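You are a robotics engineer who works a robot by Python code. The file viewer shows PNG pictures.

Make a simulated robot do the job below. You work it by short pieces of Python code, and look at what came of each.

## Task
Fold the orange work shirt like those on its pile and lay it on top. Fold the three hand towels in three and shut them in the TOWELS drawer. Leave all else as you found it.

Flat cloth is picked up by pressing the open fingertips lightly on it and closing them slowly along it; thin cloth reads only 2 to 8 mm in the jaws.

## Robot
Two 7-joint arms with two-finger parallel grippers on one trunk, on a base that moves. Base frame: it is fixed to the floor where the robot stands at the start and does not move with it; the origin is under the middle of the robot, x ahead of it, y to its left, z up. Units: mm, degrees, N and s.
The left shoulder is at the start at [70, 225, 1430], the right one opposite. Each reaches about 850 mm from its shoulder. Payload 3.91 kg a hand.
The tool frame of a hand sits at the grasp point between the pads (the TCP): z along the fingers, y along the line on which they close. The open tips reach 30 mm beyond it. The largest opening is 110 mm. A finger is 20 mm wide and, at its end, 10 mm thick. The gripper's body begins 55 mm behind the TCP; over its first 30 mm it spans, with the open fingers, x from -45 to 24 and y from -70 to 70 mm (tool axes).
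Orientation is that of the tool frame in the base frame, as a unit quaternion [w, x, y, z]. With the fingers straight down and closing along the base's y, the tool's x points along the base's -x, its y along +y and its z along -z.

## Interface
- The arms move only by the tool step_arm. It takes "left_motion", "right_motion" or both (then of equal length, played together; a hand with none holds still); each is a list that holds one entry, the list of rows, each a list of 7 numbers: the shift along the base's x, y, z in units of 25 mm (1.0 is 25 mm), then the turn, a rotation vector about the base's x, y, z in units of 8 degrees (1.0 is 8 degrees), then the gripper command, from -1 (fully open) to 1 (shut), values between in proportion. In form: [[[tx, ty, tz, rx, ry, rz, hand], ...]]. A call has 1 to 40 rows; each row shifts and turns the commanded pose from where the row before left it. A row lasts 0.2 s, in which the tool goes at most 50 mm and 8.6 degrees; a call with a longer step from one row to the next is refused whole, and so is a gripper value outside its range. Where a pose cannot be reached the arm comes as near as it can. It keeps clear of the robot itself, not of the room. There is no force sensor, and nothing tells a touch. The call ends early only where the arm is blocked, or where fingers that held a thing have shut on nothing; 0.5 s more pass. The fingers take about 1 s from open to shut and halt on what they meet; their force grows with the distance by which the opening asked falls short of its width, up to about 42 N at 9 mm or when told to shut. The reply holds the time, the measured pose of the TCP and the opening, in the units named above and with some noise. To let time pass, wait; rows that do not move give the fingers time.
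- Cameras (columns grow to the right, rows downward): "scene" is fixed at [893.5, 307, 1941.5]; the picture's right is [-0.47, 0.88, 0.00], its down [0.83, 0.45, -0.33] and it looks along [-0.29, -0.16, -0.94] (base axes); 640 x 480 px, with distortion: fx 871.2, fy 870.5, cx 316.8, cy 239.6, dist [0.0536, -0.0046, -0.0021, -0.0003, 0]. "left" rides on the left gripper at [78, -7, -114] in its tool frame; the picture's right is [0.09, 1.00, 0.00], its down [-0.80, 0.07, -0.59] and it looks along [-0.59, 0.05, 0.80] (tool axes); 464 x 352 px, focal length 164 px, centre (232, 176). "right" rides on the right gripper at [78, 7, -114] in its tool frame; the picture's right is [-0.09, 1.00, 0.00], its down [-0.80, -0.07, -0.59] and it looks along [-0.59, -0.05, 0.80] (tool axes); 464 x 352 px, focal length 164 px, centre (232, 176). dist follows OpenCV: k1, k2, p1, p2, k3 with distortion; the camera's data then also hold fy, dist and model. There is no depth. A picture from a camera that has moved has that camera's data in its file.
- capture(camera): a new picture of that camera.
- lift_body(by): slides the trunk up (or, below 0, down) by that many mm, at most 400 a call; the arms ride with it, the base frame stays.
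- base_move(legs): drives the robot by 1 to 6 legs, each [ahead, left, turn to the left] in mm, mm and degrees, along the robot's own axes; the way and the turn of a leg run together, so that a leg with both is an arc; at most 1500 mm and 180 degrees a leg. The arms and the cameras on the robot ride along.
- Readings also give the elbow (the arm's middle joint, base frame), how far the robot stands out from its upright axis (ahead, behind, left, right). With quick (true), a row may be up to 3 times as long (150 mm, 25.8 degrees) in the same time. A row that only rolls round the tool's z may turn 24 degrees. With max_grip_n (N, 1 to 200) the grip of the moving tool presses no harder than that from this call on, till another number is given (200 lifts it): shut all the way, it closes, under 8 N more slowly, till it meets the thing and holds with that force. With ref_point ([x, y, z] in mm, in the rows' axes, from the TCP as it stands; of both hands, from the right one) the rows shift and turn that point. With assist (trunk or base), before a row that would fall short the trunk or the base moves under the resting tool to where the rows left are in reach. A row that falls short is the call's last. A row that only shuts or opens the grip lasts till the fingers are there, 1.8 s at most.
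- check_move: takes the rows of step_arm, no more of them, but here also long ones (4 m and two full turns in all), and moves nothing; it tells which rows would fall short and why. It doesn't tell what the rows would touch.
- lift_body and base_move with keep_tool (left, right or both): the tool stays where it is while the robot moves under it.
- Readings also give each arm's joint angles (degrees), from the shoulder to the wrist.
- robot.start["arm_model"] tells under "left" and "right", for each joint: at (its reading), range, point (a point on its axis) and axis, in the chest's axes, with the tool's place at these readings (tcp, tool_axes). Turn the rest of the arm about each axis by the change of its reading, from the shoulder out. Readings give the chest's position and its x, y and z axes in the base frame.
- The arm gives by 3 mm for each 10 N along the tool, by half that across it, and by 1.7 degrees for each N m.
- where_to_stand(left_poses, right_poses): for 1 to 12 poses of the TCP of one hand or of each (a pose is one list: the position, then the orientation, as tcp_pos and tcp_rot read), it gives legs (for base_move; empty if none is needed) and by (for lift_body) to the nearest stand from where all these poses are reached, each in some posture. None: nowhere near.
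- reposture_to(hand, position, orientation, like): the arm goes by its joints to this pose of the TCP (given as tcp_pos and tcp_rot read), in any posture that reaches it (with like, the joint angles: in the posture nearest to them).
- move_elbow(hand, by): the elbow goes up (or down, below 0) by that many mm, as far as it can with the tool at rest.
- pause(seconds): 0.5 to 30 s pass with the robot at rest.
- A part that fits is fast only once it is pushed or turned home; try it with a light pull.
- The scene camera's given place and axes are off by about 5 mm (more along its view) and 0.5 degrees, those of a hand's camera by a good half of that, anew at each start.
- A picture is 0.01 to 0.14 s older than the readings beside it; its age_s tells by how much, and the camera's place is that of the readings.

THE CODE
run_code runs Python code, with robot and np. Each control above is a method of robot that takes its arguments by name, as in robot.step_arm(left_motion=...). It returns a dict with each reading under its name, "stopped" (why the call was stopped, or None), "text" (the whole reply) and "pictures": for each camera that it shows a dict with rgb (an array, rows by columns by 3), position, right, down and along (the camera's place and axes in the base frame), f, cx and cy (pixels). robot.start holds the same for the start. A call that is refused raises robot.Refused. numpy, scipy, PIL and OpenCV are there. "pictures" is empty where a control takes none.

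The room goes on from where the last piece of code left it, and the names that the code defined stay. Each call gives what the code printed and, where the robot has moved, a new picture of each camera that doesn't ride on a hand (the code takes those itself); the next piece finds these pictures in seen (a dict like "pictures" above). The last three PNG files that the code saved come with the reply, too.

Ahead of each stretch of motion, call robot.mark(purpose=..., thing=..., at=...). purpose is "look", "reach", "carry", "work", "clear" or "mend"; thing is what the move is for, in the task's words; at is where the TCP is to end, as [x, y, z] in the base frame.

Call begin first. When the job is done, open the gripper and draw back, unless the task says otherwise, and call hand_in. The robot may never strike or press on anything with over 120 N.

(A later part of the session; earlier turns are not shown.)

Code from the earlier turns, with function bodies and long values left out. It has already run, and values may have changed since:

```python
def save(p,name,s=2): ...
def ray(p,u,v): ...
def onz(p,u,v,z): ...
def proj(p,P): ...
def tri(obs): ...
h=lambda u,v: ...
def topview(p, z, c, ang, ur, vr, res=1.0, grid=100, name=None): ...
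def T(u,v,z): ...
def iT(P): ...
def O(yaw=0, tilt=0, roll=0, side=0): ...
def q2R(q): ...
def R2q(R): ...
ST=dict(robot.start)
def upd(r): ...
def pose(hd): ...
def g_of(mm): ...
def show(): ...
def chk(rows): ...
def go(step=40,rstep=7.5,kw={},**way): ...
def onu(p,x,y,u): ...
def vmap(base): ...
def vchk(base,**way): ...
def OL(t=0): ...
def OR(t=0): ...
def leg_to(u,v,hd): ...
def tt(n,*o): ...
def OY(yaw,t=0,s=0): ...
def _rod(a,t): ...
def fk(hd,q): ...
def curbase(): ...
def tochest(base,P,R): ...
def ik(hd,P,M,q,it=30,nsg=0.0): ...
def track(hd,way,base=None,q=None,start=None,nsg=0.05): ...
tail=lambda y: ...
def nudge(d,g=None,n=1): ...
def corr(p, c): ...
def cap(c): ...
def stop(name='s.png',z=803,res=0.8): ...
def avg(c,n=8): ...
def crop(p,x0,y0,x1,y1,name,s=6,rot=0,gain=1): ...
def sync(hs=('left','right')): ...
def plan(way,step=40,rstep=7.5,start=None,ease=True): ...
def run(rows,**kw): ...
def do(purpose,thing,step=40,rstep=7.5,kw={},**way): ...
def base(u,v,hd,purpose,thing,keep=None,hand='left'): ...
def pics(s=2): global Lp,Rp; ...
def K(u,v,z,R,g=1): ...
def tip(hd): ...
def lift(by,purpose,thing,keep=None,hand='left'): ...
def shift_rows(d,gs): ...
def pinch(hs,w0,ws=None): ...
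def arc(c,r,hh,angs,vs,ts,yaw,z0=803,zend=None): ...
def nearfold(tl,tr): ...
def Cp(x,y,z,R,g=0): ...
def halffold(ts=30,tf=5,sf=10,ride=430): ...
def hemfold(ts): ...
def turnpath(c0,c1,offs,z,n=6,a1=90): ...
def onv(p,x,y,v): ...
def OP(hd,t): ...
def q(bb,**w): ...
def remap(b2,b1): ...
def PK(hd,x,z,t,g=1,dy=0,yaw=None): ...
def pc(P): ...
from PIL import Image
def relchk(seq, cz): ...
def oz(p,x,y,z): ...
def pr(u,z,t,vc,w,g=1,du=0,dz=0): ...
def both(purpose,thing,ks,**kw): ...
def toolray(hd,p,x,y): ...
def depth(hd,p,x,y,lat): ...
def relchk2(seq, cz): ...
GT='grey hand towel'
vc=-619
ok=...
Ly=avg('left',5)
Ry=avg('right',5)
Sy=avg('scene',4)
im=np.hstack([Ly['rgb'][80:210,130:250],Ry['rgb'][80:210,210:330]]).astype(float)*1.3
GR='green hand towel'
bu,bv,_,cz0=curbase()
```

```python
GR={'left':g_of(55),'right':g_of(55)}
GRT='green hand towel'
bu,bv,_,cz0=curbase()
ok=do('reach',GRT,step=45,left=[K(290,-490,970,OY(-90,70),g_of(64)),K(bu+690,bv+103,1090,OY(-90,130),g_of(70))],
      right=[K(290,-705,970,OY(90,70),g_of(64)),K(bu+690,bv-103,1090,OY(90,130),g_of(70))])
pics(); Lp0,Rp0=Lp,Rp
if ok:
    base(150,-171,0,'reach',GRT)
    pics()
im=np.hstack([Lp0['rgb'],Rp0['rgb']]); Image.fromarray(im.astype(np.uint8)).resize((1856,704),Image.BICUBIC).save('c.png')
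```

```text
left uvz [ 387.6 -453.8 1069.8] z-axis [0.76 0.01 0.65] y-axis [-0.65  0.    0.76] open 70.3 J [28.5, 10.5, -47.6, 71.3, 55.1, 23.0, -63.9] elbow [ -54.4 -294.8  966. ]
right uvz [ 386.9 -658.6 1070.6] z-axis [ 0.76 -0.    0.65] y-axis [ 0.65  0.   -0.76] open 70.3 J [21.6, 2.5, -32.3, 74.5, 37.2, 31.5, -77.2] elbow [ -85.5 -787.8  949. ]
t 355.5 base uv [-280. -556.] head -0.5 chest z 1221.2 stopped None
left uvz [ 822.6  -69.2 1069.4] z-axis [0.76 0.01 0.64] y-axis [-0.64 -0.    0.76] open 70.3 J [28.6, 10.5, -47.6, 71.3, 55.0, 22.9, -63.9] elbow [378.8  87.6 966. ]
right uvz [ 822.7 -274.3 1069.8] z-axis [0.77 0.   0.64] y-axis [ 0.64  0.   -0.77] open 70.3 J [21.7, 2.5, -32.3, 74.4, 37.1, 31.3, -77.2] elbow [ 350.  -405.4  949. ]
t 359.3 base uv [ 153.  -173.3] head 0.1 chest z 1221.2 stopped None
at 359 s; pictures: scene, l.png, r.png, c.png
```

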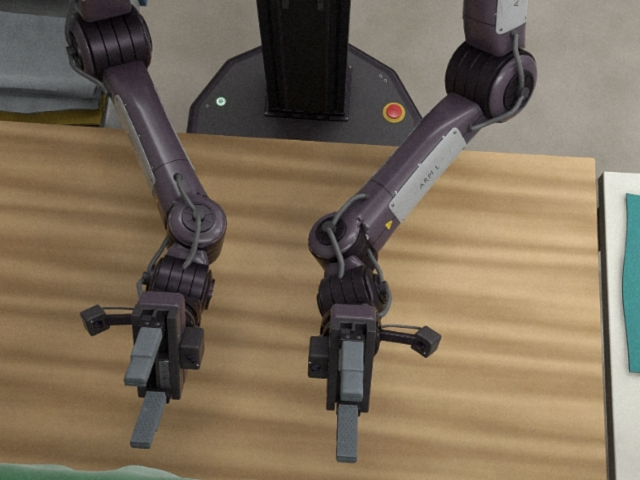

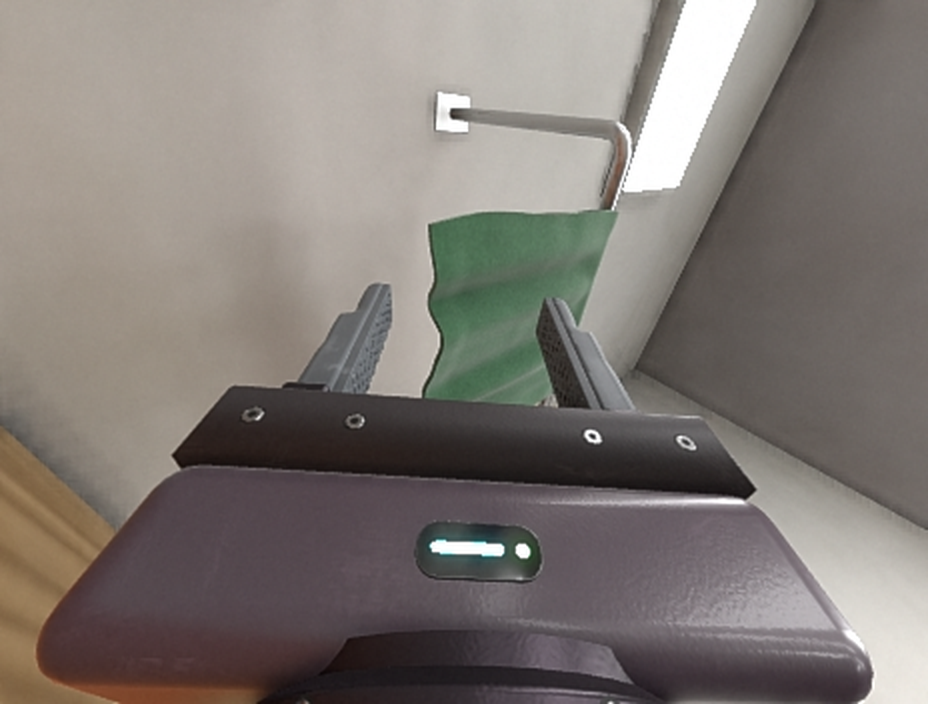

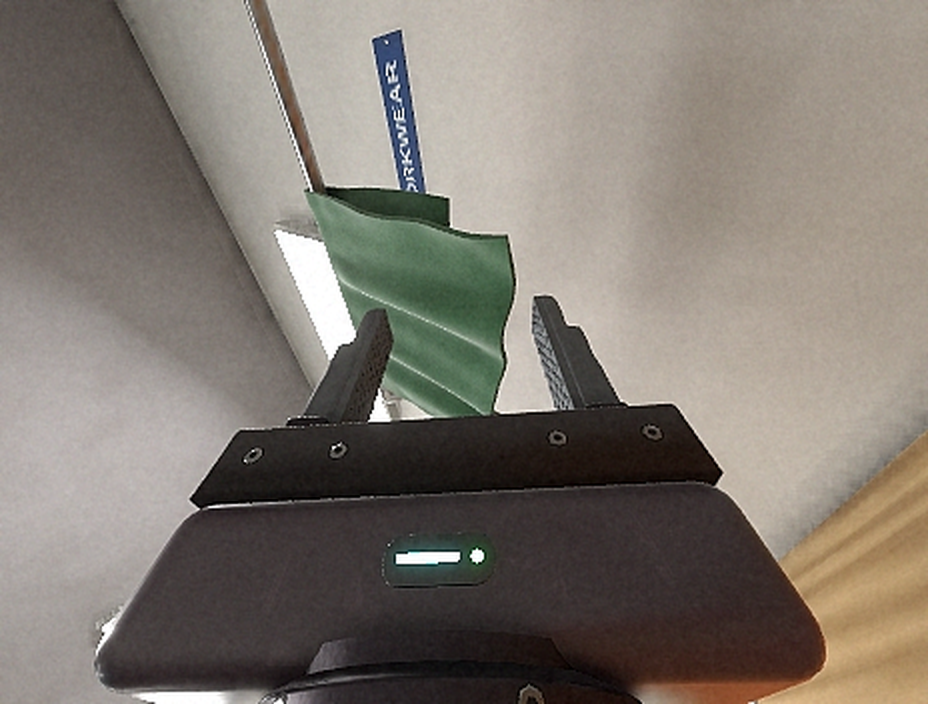

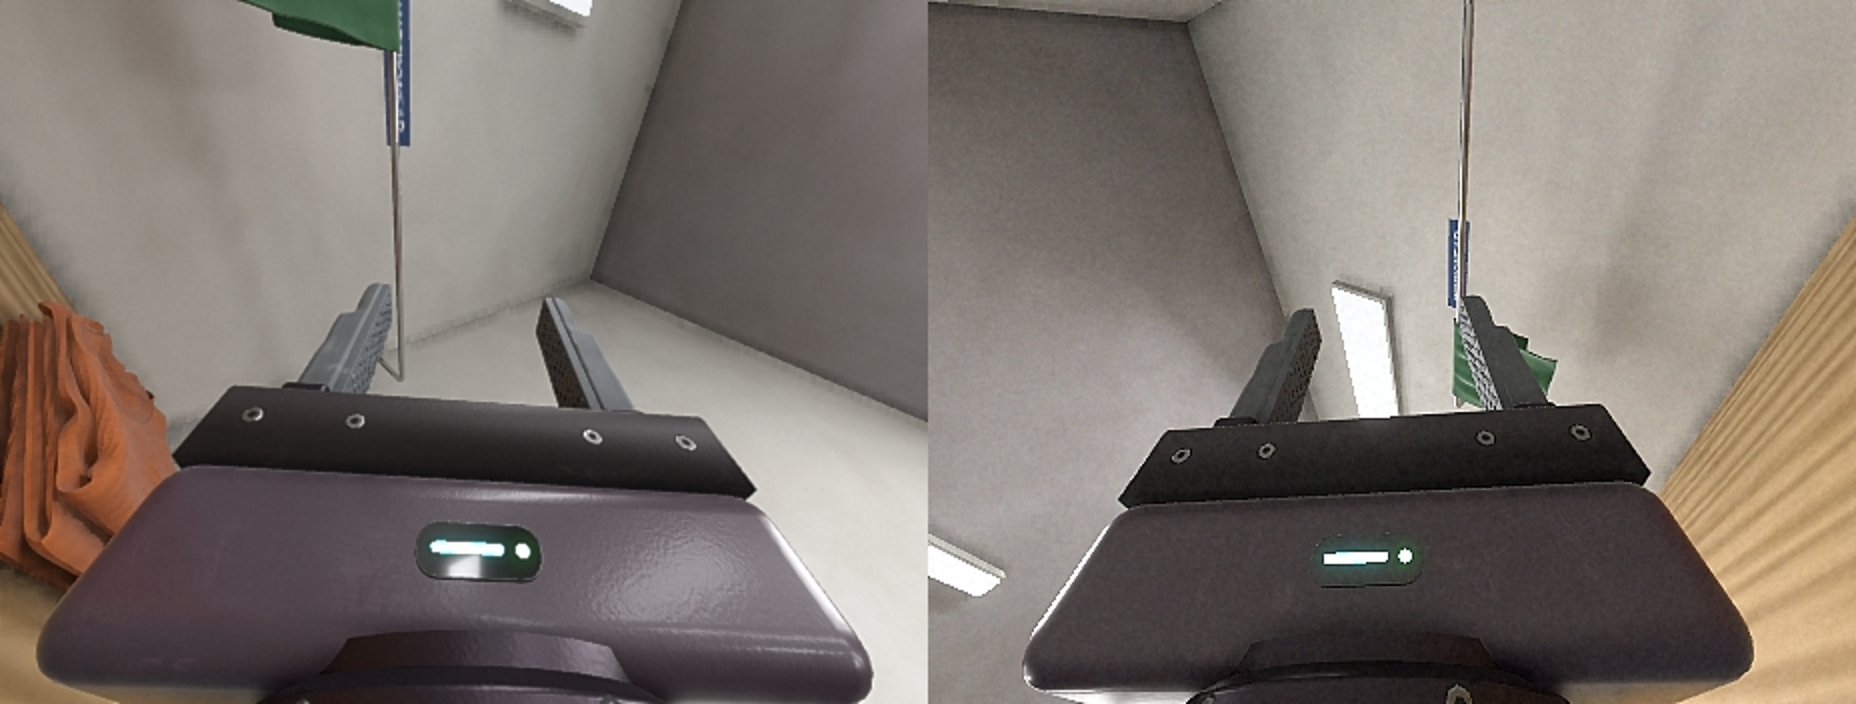

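```python
Lp2,Rp2=Lp,Rp
crop(Rp0,250,150,330,210,'c.png',12)
crop(Ry,0,240,100,345,'r.png',8)
tt('Gr right bottom',(Rp2,508,236),(Rp0,629,361))
tt('Gr left bottom',(Lp2,428,224),(Rp0,618,392))
for z in [1112,1116,1120]:
    print(z,'L',[oz(Lp2,*h(x,y),z) for x,y in [(428,224),(431,250),(436,275),(428,300)]])
    print(z,'R',[oz(Rp2,*h(x,y),z) for x,y in [(508,236),(512,258),(515,280),(504,330)]])
```

```text
Gr right bottom [ 916.5 -291.1 1106.6] [0.2, 0.2]
Gr left bottom [1018.6  -88.6 1157.1] [26.8, 26.8]
1112 L [array([ 911.1,  -48.5, 1112. ]), array([ 907.3,  -63.4, 1112. ]), array([ 901. ,  -77.8, 1112. ]), array([ 909.2,  -99.3, 1112. ])]
1112 R [array([ 924.3, -287.9, 1112. ]), array([ 928.8, -271.7, 1112. ]), array([ 932.5, -254. , 1112. ]), array([ 917.1, -219.3, 1112. ])]
1116 L [array([ 916.8,  -50.4, 1116. ]), array([ 912.8,  -65.7, 1116. ]), array([ 906.4,  -80.6, 1116. ]), array([ 914.8, -102.9, 1116. ])]
1116 R [array([ 930.2, -285.7, 1116. ]), array([ 934.9, -268.9, 1116. ]), array([ 938.7, -250.6, 1116. ]), array([ 922.8, -214.8, 1116. ])]
1120 L [array([ 922.5,  -52.2, 1120. ]), array([ 918.4,  -68.1, 1120. ]), array([ 911.7,  -83.4, 1120. ]), array([ 920.4, -106.4, 1120. ])]
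1120 R [array([ 936.2, -283.5, 1120. ]), array([ 940.9, -266.1, 1120. ]), array([ 944.9, -247.2, 1120. ]), array([ 928.5, -210.3, 1120. ])]
at 359 s; pictures: c.png, r.png
```

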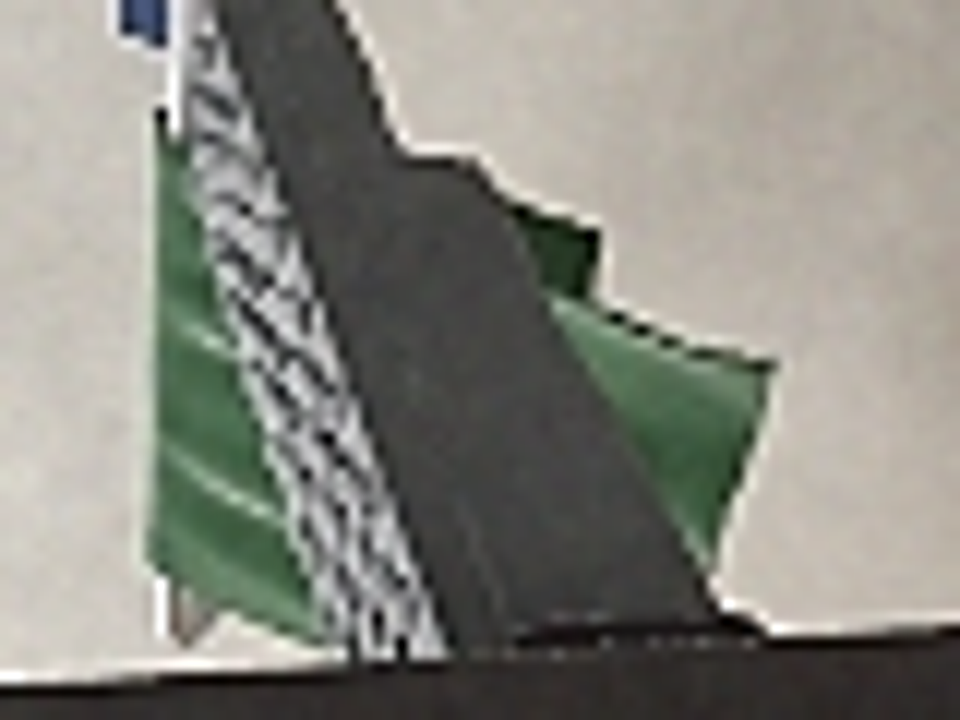

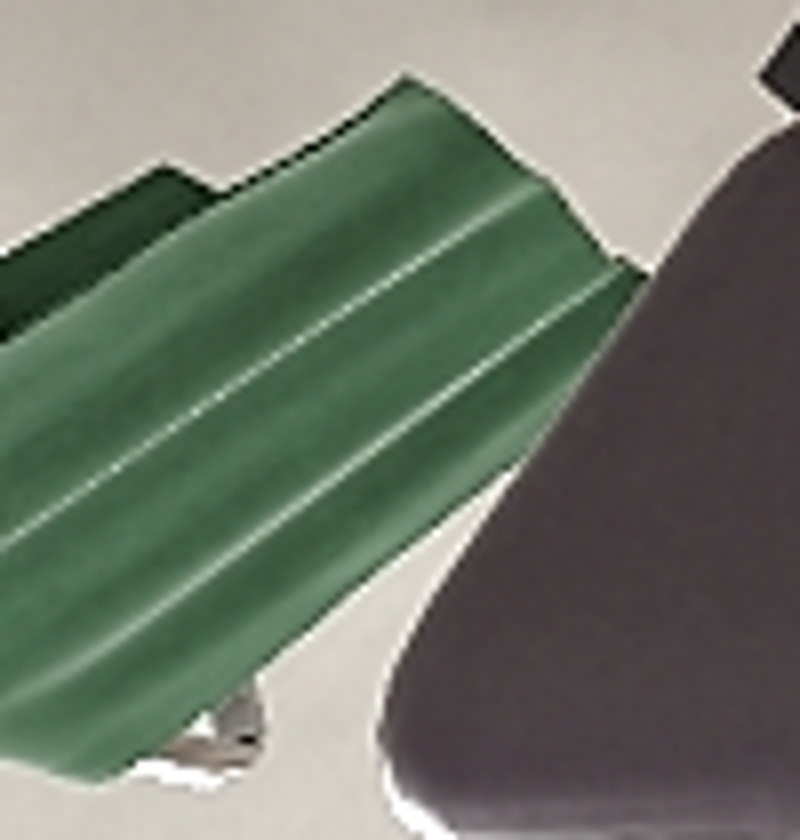

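```python
def prj(p,P):
    d=np.array(P)-np.array(p['position']); z=d@np.array(p['along'])
    return (p['cx']+p['f']*(d@np.array(p['right']))/z, p['cy']+p['f']*(d@np.array(p['down']))/z, z)
Pc=T(917,-50,1116); tiles=[]
import cv2
for k,v in list(globals().items()):
    if isinstance(v,dict) and 'rgb' in v and v['rgb'].shape[0]==352:
        x,y,z=prj(v,Pc)
        if z>50 and 20<x<444 and 20<y<200:
            x0,y0=int(x)-20,int(y)-20
            t_=cv2.resize(v['rgb'][y0:y0+40,x0:x0+40].astype(np.uint8),(320,320),interpolation=cv2.INTER_CUBIC).copy()
            cv2.putText(t_,k,(5,20),0,0.7,(255,0,0),2); cv2.circle(t_,(int((x-x0+.5)*8),int((y-y0+.5)*8)),4,(255,0,0),1)
            tiles.append(t_); print(k,x0,y0,round(x,1),round(y,1),round(z))
Image.fromarray(np.hstack(tiles[:6])).save('c.png')
```

```text
L1 12 114 32.7 134.6 350
Lp 193 91 213.7 111.4 207
Lp2 193 91 213.7 111.4 207
at 359 s; pictures: c.png
```

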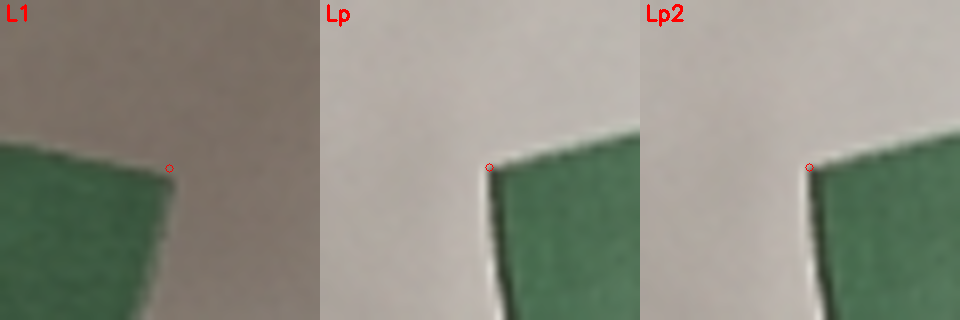

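```python
do('reach',GRT,step=25,left=[K(880,-69,1114,OY(-90,130),g_of(68)),K(913,-68,1145,OY(-90,130),g_of(64))],right=[K(887,-273,1107,OY(90,130),g_of(68)),K(922,-273,1137,OY(90,130),g_of(64))])
pics()
```

```text
left uvz [ 890.   -68.6 1126.1] z-axis [0.77 0.   0.64] y-axis [-0.64  0.    0.77] open 64.4 J [39.9, 6.4, -43.9, 61.1, 48.2, 20.6, -62.4] elbow [ 427.9   67.5 1001.1]
right uvz [ 899.1 -273.1 1117.9] z-axis [0.77 0.   0.64] y-axis [ 0.64  0.   -0.77] open 64.4 J [36.4, -2.2, -28.5, 59.2, 33.1, 30.5, -75.6] elbow [ 414.4 -381.9  991. ]
t 361.1 base uv [ 153.2 -173.2] head 0.1 chest z 1221.2 stopped None
at 361 s; pictures: scene, l.png, r.png
```

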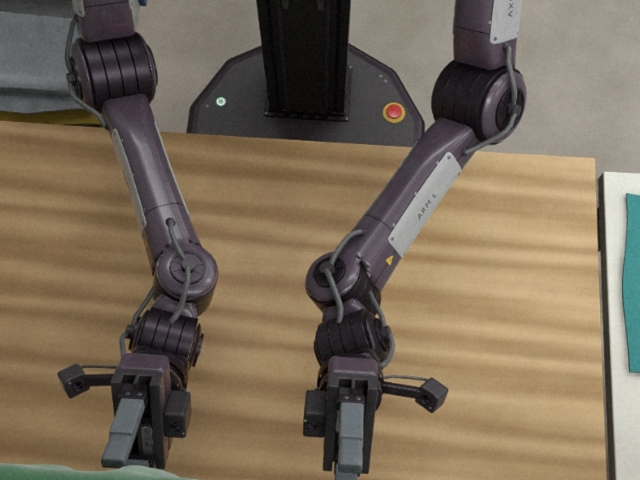

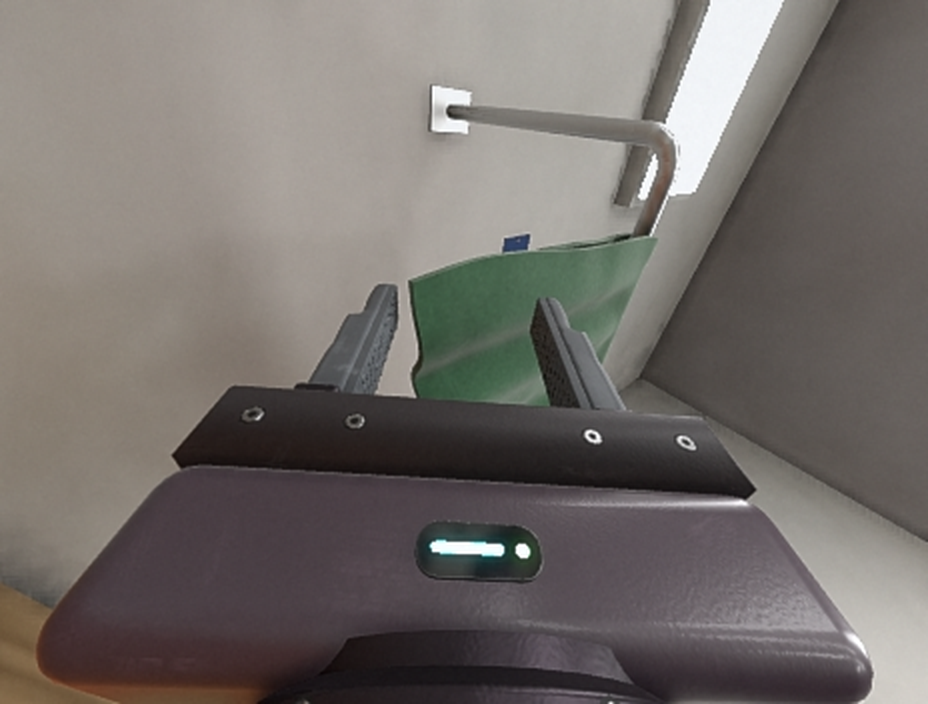

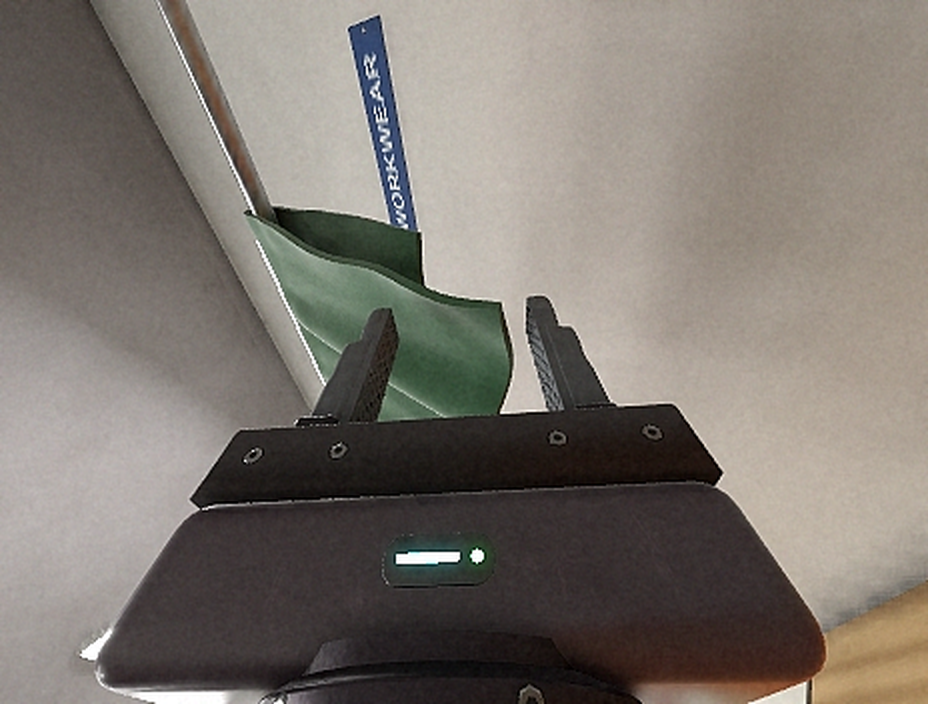

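```python
Lp3,Rp3=Lp,Rp
tt('left bottom',(Lp3,409,280),(Lp2,428,224))
tt('right bottom',(Rp3,501,303),(Rp2,508,236),(Rp0,629,361))
print(tip('left'),tip('right'))
```

```text
left bottom [ 920.8  -51.6 1118.7] [0.1, 0.1]
right bottom [ 916.3 -291.3 1106.6] [0.3, 0.3, 0.2]
[ 913.   -68.6 1145.4] [ 922.1 -273.1 1137.1]
at 361 s; pictures: none, as the robot has not moved
```

```python
robot.mark(purpose='reach',thing=GRT,at=list(map(float,ST['left_tcp_pos'])))
rowsR=[[0,0,0,0,0,0,g_] for g_ in [g_of(46),g_of(30),g_of(15),1,1]]
rowsL=[list(x) for x in rowsR]; rowsL[0][:3]=list(map(float,T(3.3,0,2.2)/25))
r=robot.step_arm(left_motion=[rowsL],right_motion=[rowsR]); upd(r); sync(); GR['left']=GR['right']=1; show()
a_=avg('left',6); b_=avg('right',6)
im=np.hstack([a_['rgb'][115:205,205:265],b_['rgb'][115:205,200:260]]).astype(float)*1.4
Image.fromarray(np.clip(im,0,255).astype(np.uint8)).resize((1200,900),Image.BICUBIC).save('c.png')
```

```text
left uvz [ 892.7  -68.1 1129.1] z-axis [ 0.77 -0.    0.64] y-axis [-0.64  0.    0.77] open 3.3 J [40.3, 6.7, -43.9, 61.3, 47.6, 19.9, -62.7] elbow [ 429.7   68.9 1002. ]
right uvz [ 898.4 -273.2 1117.8] z-axis [0.76 0.   0.65] y-axis [ 0.65  0.   -0.76] open 3.0 J [36.3, -2.2, -28.5, 59.2, 33.2, 30.8, -75.6] elbow [ 414.4 -381.9  991. ]
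t 377.4 base uv [ 153.2 -173.2] head 0.1 chest z 1221.2 stopped None
at 377 s; pictures: scene, c.png
```

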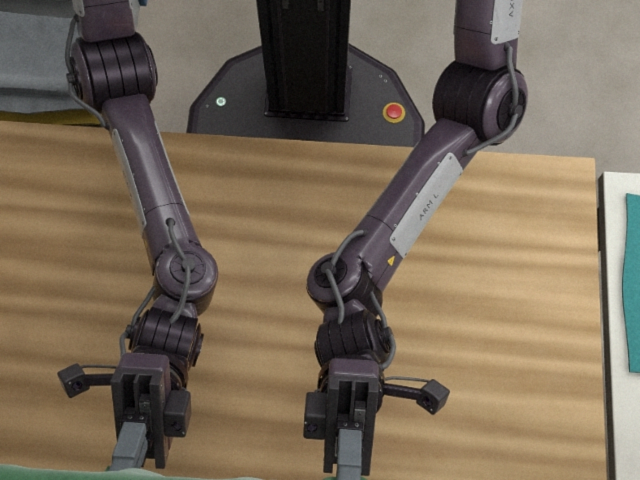

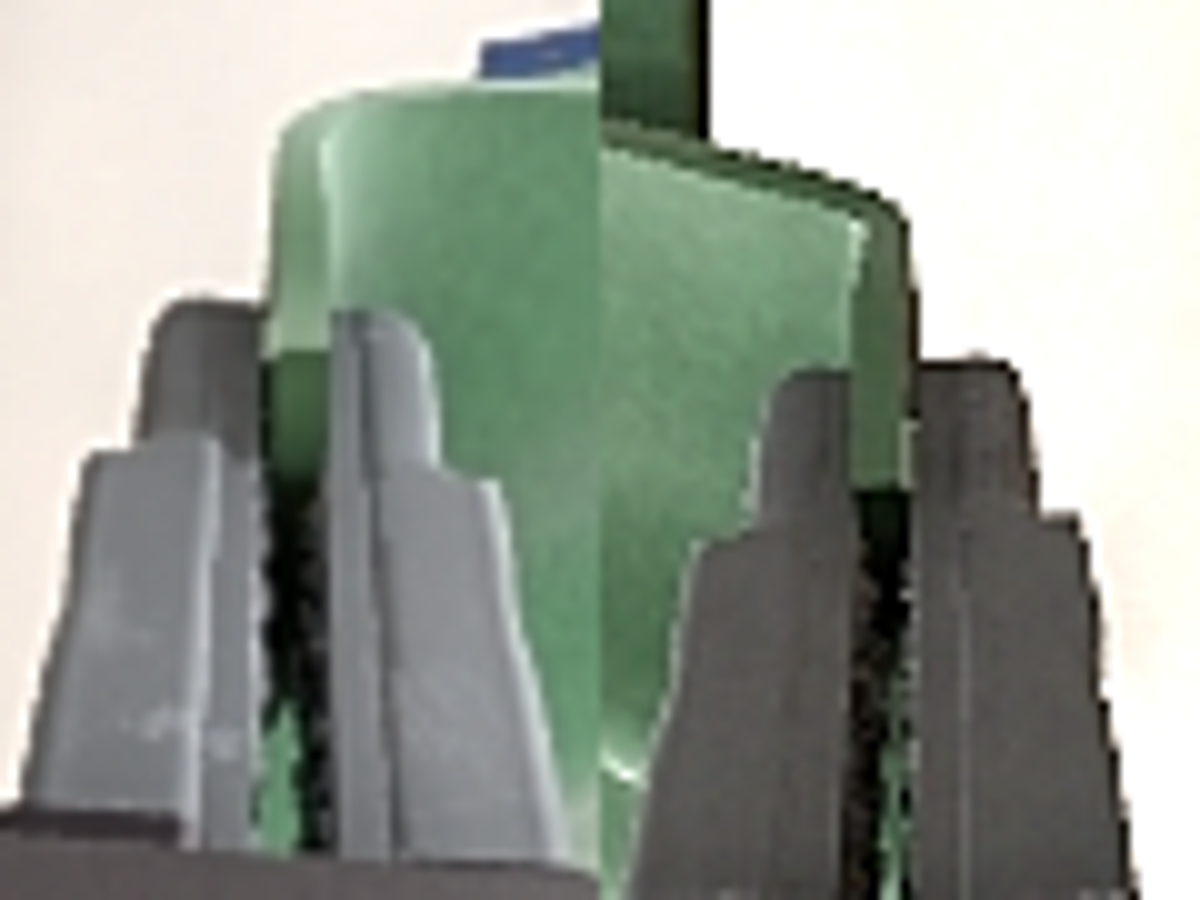

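```python
ok=do('carry',GRT,step=30,left=[K(860,-65,1178,OY(-90,115)),K(820,-62,1228,OY(-90,92))],right=[K(862,-277,1171,OY(90,115)),K(820,-280,1221,OY(90,92))])
if ok:
    base(-280,-585,0,'carry',GRT)
pics()
```

```text
left uvz [ 789.5  -61.8 1227.1] z-axis [ 1.   -0.    0.04] y-axis [-0.04 -0.    1.  ] open 3.3 J [36.7, 18.9, -38.1, 114.7, 38.0, -53.2, -85.3] elbow [ 409.3  133.1 1000. ]
right uvz [ 790.3 -280.1 1219.7] z-axis [ 1.   -0.    0.04] y-axis [ 0.04  0.   -1.  ] open 3.0 J [29.6, 3.0, -30.2, 113.3, 38.4, -47.0, -102.5] elbow [ 385.9 -408.5  969. ]
t 379.3 base uv [ 153.1 -173.2] head 0.1 chest z 1221.2 stopped None
left uvz [ 357.3 -475.  1227.1] z-axis [ 1.   -0.01  0.04] y-axis [-0.04  0.    1.  ] open 3.3 J [36.7, 18.9, -38.2, 114.7, 38.1, -53.1, -85.3] elbow [ -21.1 -277.  1000. ]
right uvz [ 355.7 -693.6 1220.7] z-axis [ 1.   -0.01  0.03] y-axis [ 0.03 -0.   -1.  ] open 3.0 J [29.8, 3.1, -30.3, 113.5, 38.8, -47.6, -102.9] elbow [ -47.6 -818.2  970. ]
t 383.1 base uv [-279.8 -582.1] head -0.5 chest z 1221.2 stopped None
at 384 s; pictures: scene, l.png, r.png
```

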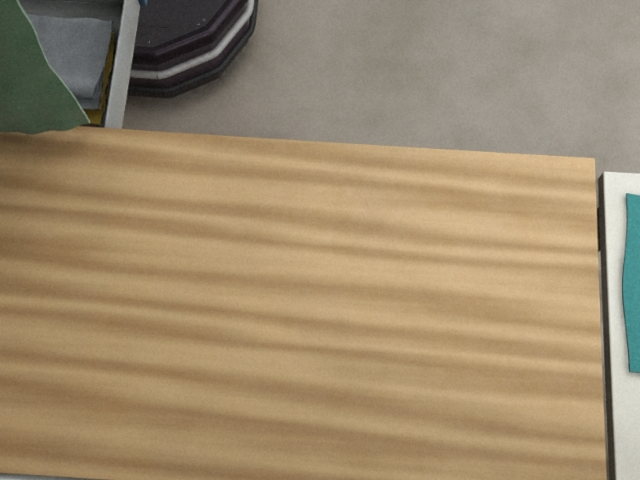

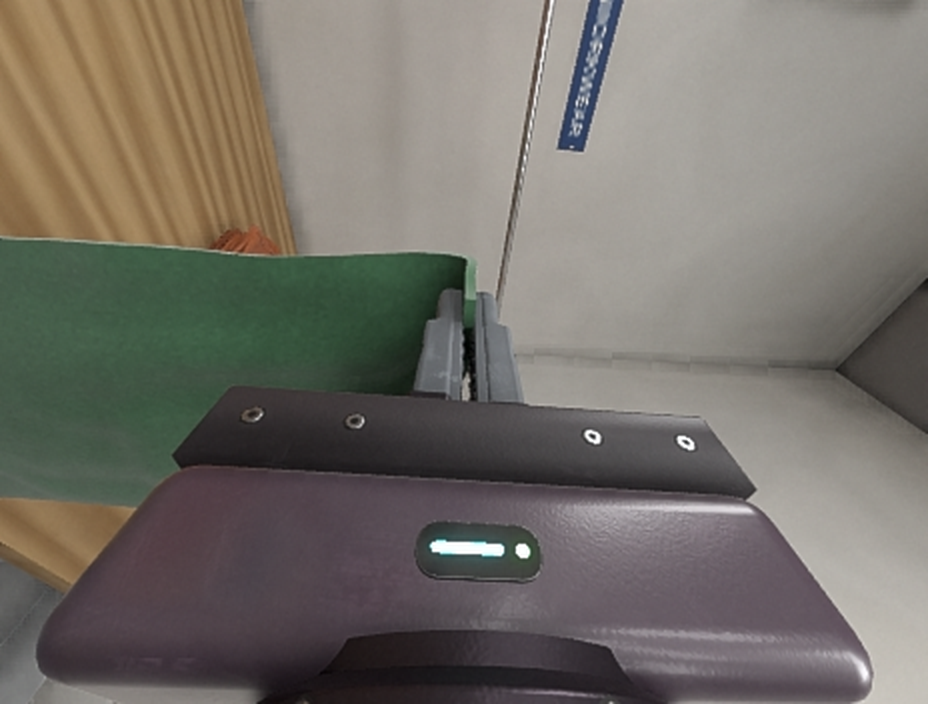

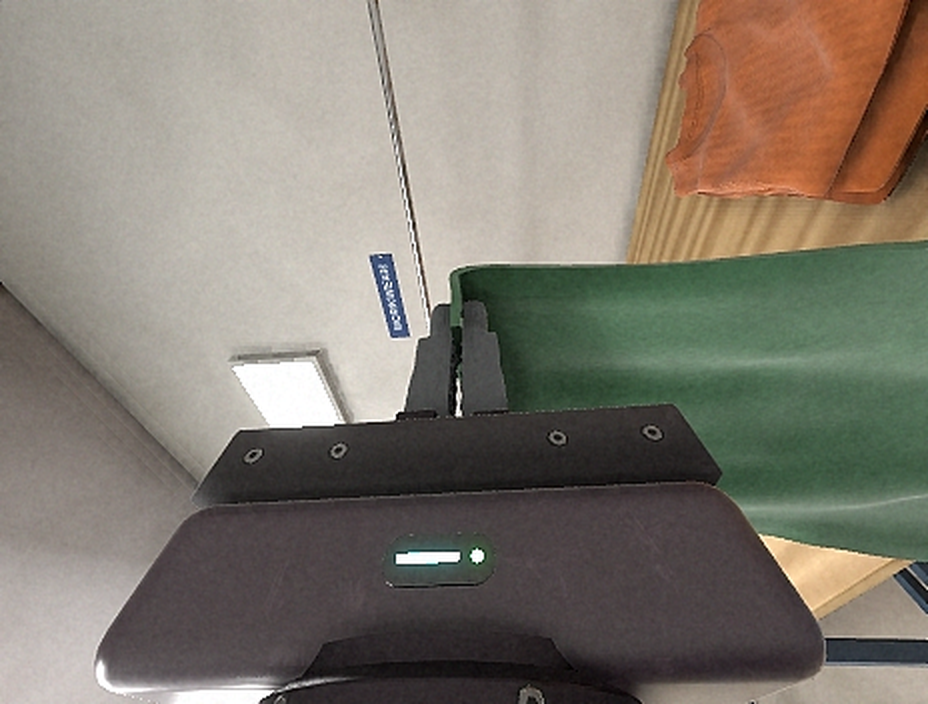

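```python
vc=-618
ok=both('carry',GRT,[pr(358,1215,78,-603,110,dz=3.5),pr(352,1153,55,vc,111,dz=3.5)],step=20,rstep=6)
robot.pause(seconds=0.6)
pics(); Sy=cap('scene'); crop(Sy,0,60,120,140,'c.png',8,0,1.4)
```

```text
left uvz [ 327.5 -507.6 1173.2] z-axis [ 0.82 -0.   -0.57] y-axis [ 0.57 -0.    0.82] open 3.3 J [51.6, 14.8, -45.1, 109.2, 48.9, -99.6, -91.7] elbow [  33.1 -300.4 1050. ]
right uvz [ 328.1 -728.7 1166.7] z-axis [ 0.82 -0.   -0.57] y-axis [-0.57  0.   -0.82] open 3.0 J [46.0, 15.3, -36.5, 111.3, 58.9, -98.0, -110.1] elbow [   9.8 -880.4 1029. ]
t 390.7 base uv [-279.8 -582.2] head -0.5 chest z 1220.8 stopped None
at 392 s; pictures: scene, l.png, r.png, c.png
```

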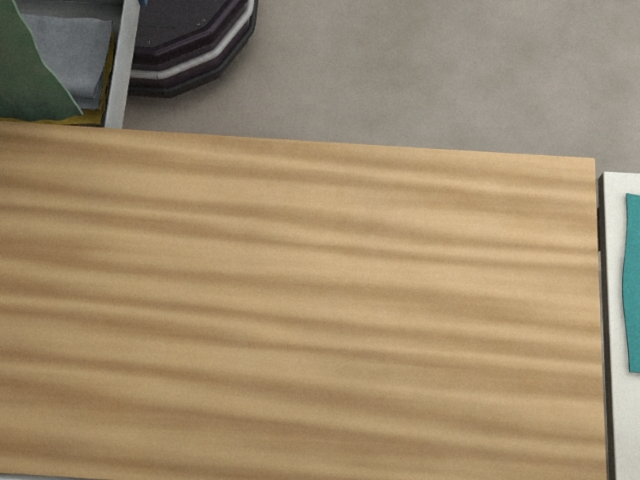

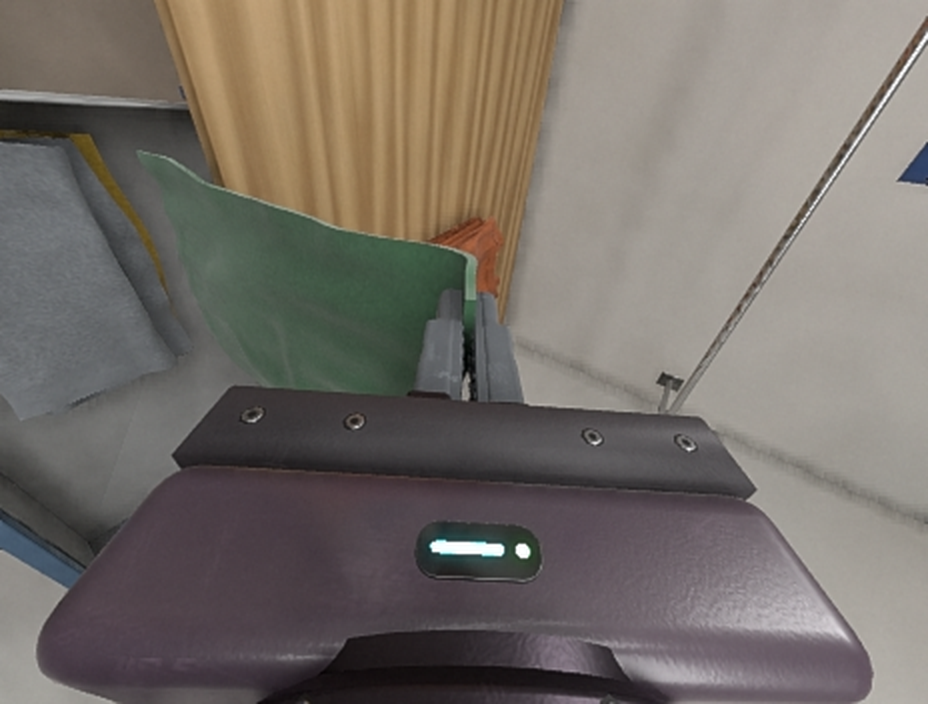

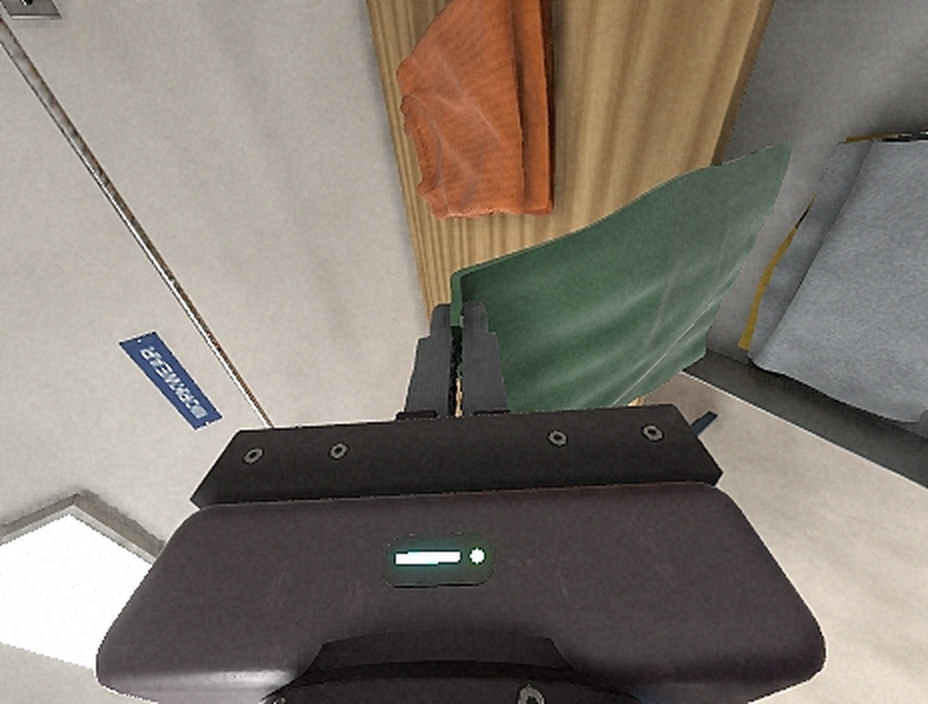

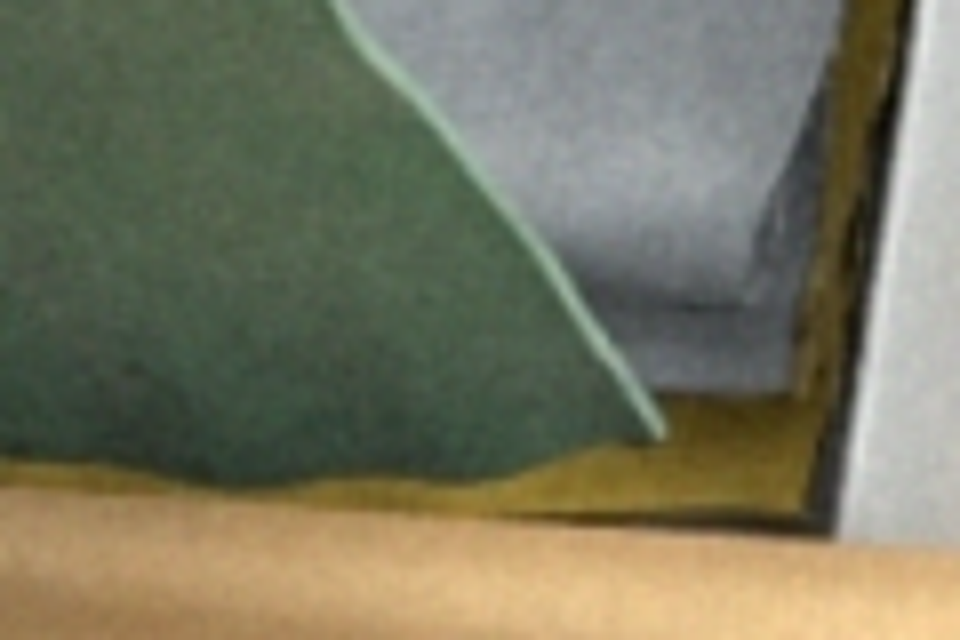

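```python
tt('lower-left',(Lp,137,152),(Rp,703,357))
tt('lower-left',(Lp,137,152),(Sy,166,229))
for z in [735,745]: print(z,oz(Lp,*h(137,152),z),oz(Rp,*h(790,145),z),oz(Sy,30,120.5,z))
```

```text
lower-left [ 359.4 -492.9  745.9] [0.1, 0.1]
lower-left [ 360.2 -492.2  742.1] [1.2, 1.2]
735 [ 362.4 -494.3  735. ] [ 365.4 -752.7  735. ] [ 372.8 -571.3  735. ]
745 [ 359.8 -493.   745. ] [ 362.7 -753.8  745. ] [ 377.6 -567.3  745. ]
at 392 s; pictures: none, as the robot has not moved
```

```python
vc=-615
ok=both('work',GRT,[pr(325,1123,55,vc,111,dz=3.5),pr(292,1107,55,vc,111,dz=3.5),pr(246,1054,53,vc,111,dz=3.5),pr(212,1013,52,vc,111,dz=3.5)],step=14,rstep=6)
pics(); Sy=avg('scene',3); crop(Sy,0,0,160,140,'c.png',6,0,1.6)
```

```text
left uvz [ 189.2 -503.9 1035.1] z-axis [ 0.79 -0.   -0.62] y-axis [0.62 0.   0.79] open 3.3 J [49.3, 41.3, -79.1, 134.5, 48.7, -95.6, -56.1] elbow [ -20.8 -179.4 1070. ]
right uvz [ 189.4 -725.5 1028.4] z-axis [ 0.79  0.   -0.62] y-axis [-0.62  0.   -0.79] open 3.0 J [31.3, 43.8, -63.6, 137.2, 61.5, -88.2, -80.5] elbow [  -86.9 -1006.8  1031. ]
t 396.1 base uv [-279.8 -582.2] head -0.5 chest z 1222.1 stopped None
at 397 s; pictures: scene, l.png, r.png, c.png
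```

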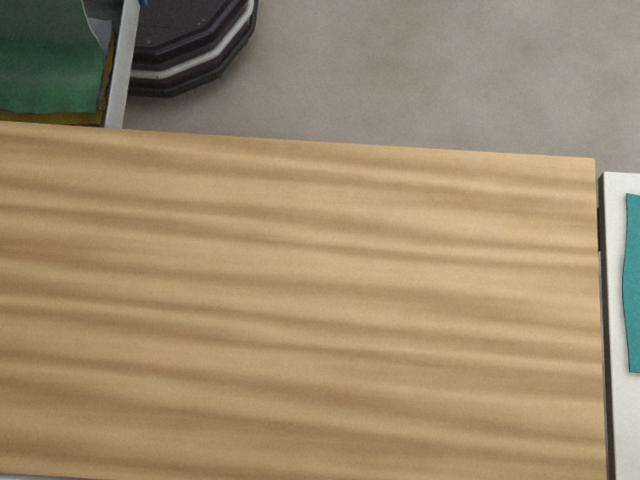

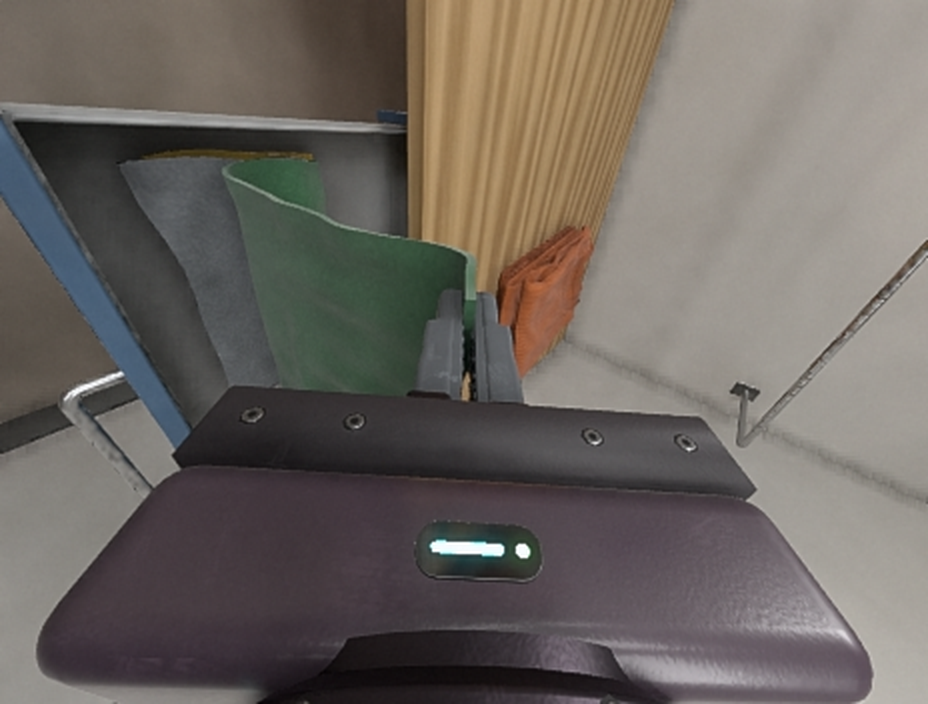

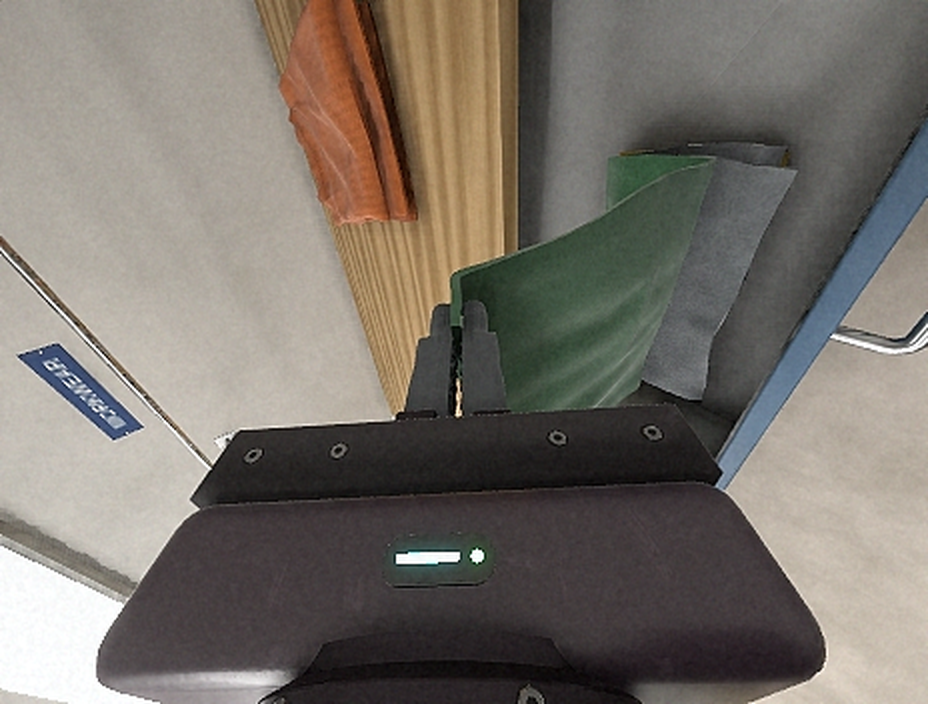

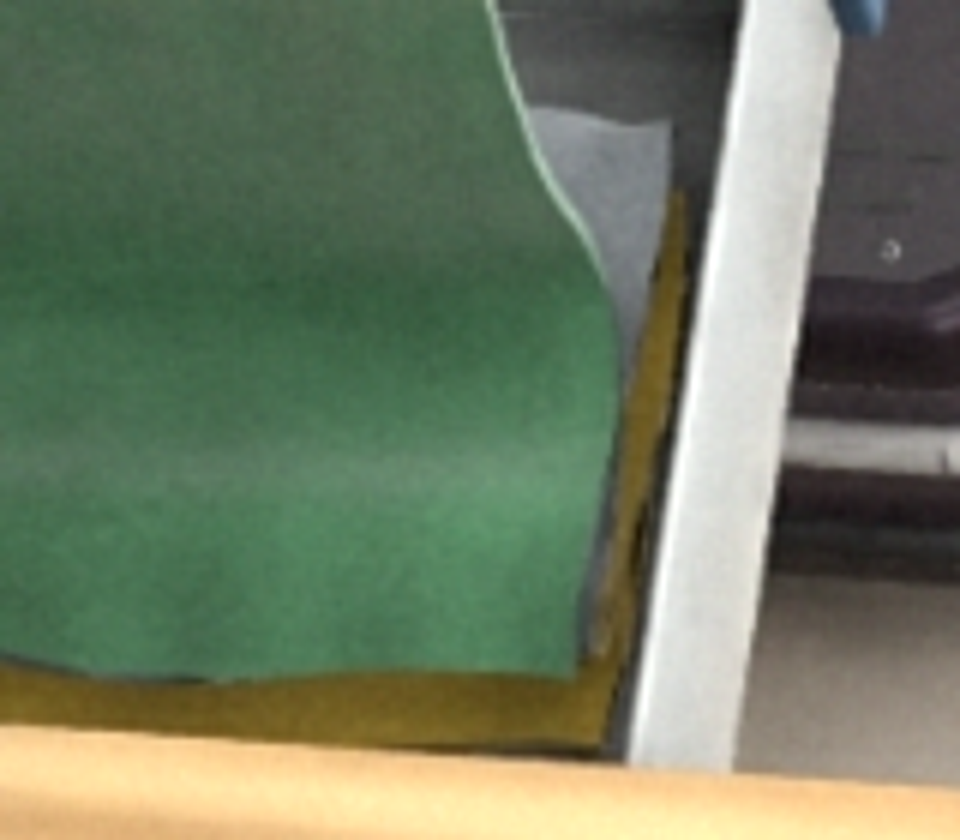

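```python
print(ST['stands out'])
print('hem L',oz(Lp,*h(313,162),702),' hem R',oz(Rp,*h(608,157),700),' scene',oz(Sy,95.5,112.5,702),oz(Sy,40,112.5,702),oz(Sy,0,108,702))
print('bend L',oz(Lp,*h(222,172),714),' bend R',oz(Rp,*h(715,158),714),oz(Rp,*h(640,384),714))
robot.mark(purpose='work',thing=GRT,at=list(map(float,ST['right_tcp_pos'])))
r=robot.move_elbow(hand='right',by=-80); upd(r); show(); print(ST['stands out'])
```

```text
[500.0, 260.0, 480.0, 500.0]
hem L [ 329.7 -489.8  702. ]  hem R [ 336.3 -750.3  700. ]  scene [ 336. -485.  702.] [ 342.3 -571.3  702. ] [ 339.2 -634.6  702. ]
bend L [ 230.2 -493.3  714. ]  bend R [ 224.4 -753.7  714. ] [ 229.3 -483.7  714. ]
left uvz [ 189.1 -503.7 1035.2] z-axis [ 0.79 -0.   -0.62] y-axis [0.62 0.   0.79] open 3.3 J [49.3, 41.2, -78.9, 134.5, 48.8, -95.9, -56.4] elbow [ -20.8 -179.4 1068. ]
right uvz [ 188.6 -724.8 1028.4] z-axis [ 0.79 -0.   -0.62] y-axis [-0.62  0.   -0.79] open 3.0 J [4.9, 28.2, -22.8, 139.4, -16.0, -85.7, -38.7] elbow [-171.6 -946.5  956. ]
t 399.2 base uv [-279.8 -582.2] head -0.5 chest z 1220.9 stopped None
[500.0, 260.0, 480.0, 430.0]
at 399 s; pictures: scene
```

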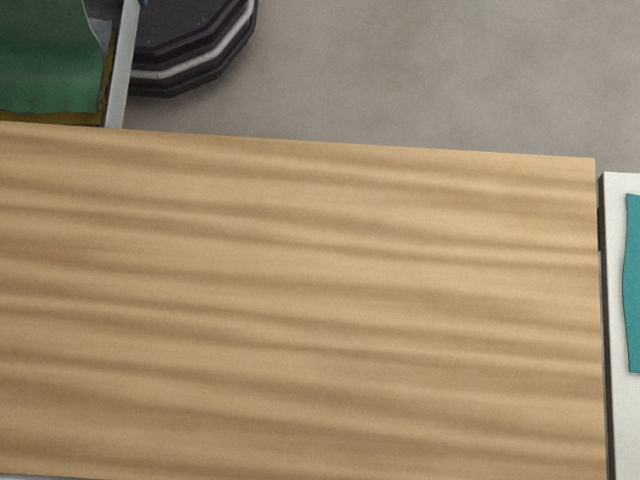

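```python
ok=both('work',GRT,[pr(190,987,46,vc,111,dz=3.5)],step=13,rstep=6)
print(ST['stands out'])
if ok and ST['stands out'][3]<=455:
    ok=both('work',GRT,[pr(208,955,43,vc,111,dz=3.5),pr(258,905,40,vc,111,dz=3.5)],step=13,rstep=6)
pics()
```

```text
left uvz [ 168.7 -504.4 1011.1] z-axis [ 0.72  0.   -0.69] y-axis [ 0.69 -0.    0.72] open 3.3 J [45.5, 40.4, -78.3, 135.0, 49.6, -99.0, -58.0] elbow [ -29.2 -183.3 1056. ]
right uvz [ 168.7 -725.3 1004.7] z-axis [ 0.72  0.   -0.69] y-axis [-0.69 -0.   -0.72] open 3.0 J [-0.7, 22.8, -19.9, 140.0, -18.9, -88.7, -41.8] elbow [-197.2 -920.6  941.9]
t 400.7 base uv [-279.8 -582.2] head -0.5 chest z 1221.4 stopped None
[480.0, 260.0, 470.0, 410.0]
right lag [0.4 1.1 1. ]
left uvz [ 238.4 -504.2  931.3] z-axis [ 0.64 -0.   -0.77] y-axis [ 0.77 -0.    0.64] open 3.3 J [20.0, 19.9, -51.0, 114.6, 55.6, -85.2, -91.5] elbow [ -95.5 -274.   955. ]
right uvz [ 239.1 -724.9  925.5] z-axis [ 0.64 -0.   -0.77] y-axis [-0.77 -0.   -0.64] open 3.0 J [5.5, 19.0, -20.7, 119.8, -19.0, -80.1, -44.1] elbow [-166.6 -901.5  938. ]
t 403.9 base uv [-279.8 -582.2] head -0.5 chest z 1220.9 stopped None
at 404 s; pictures: scene, l.png, r.png
```

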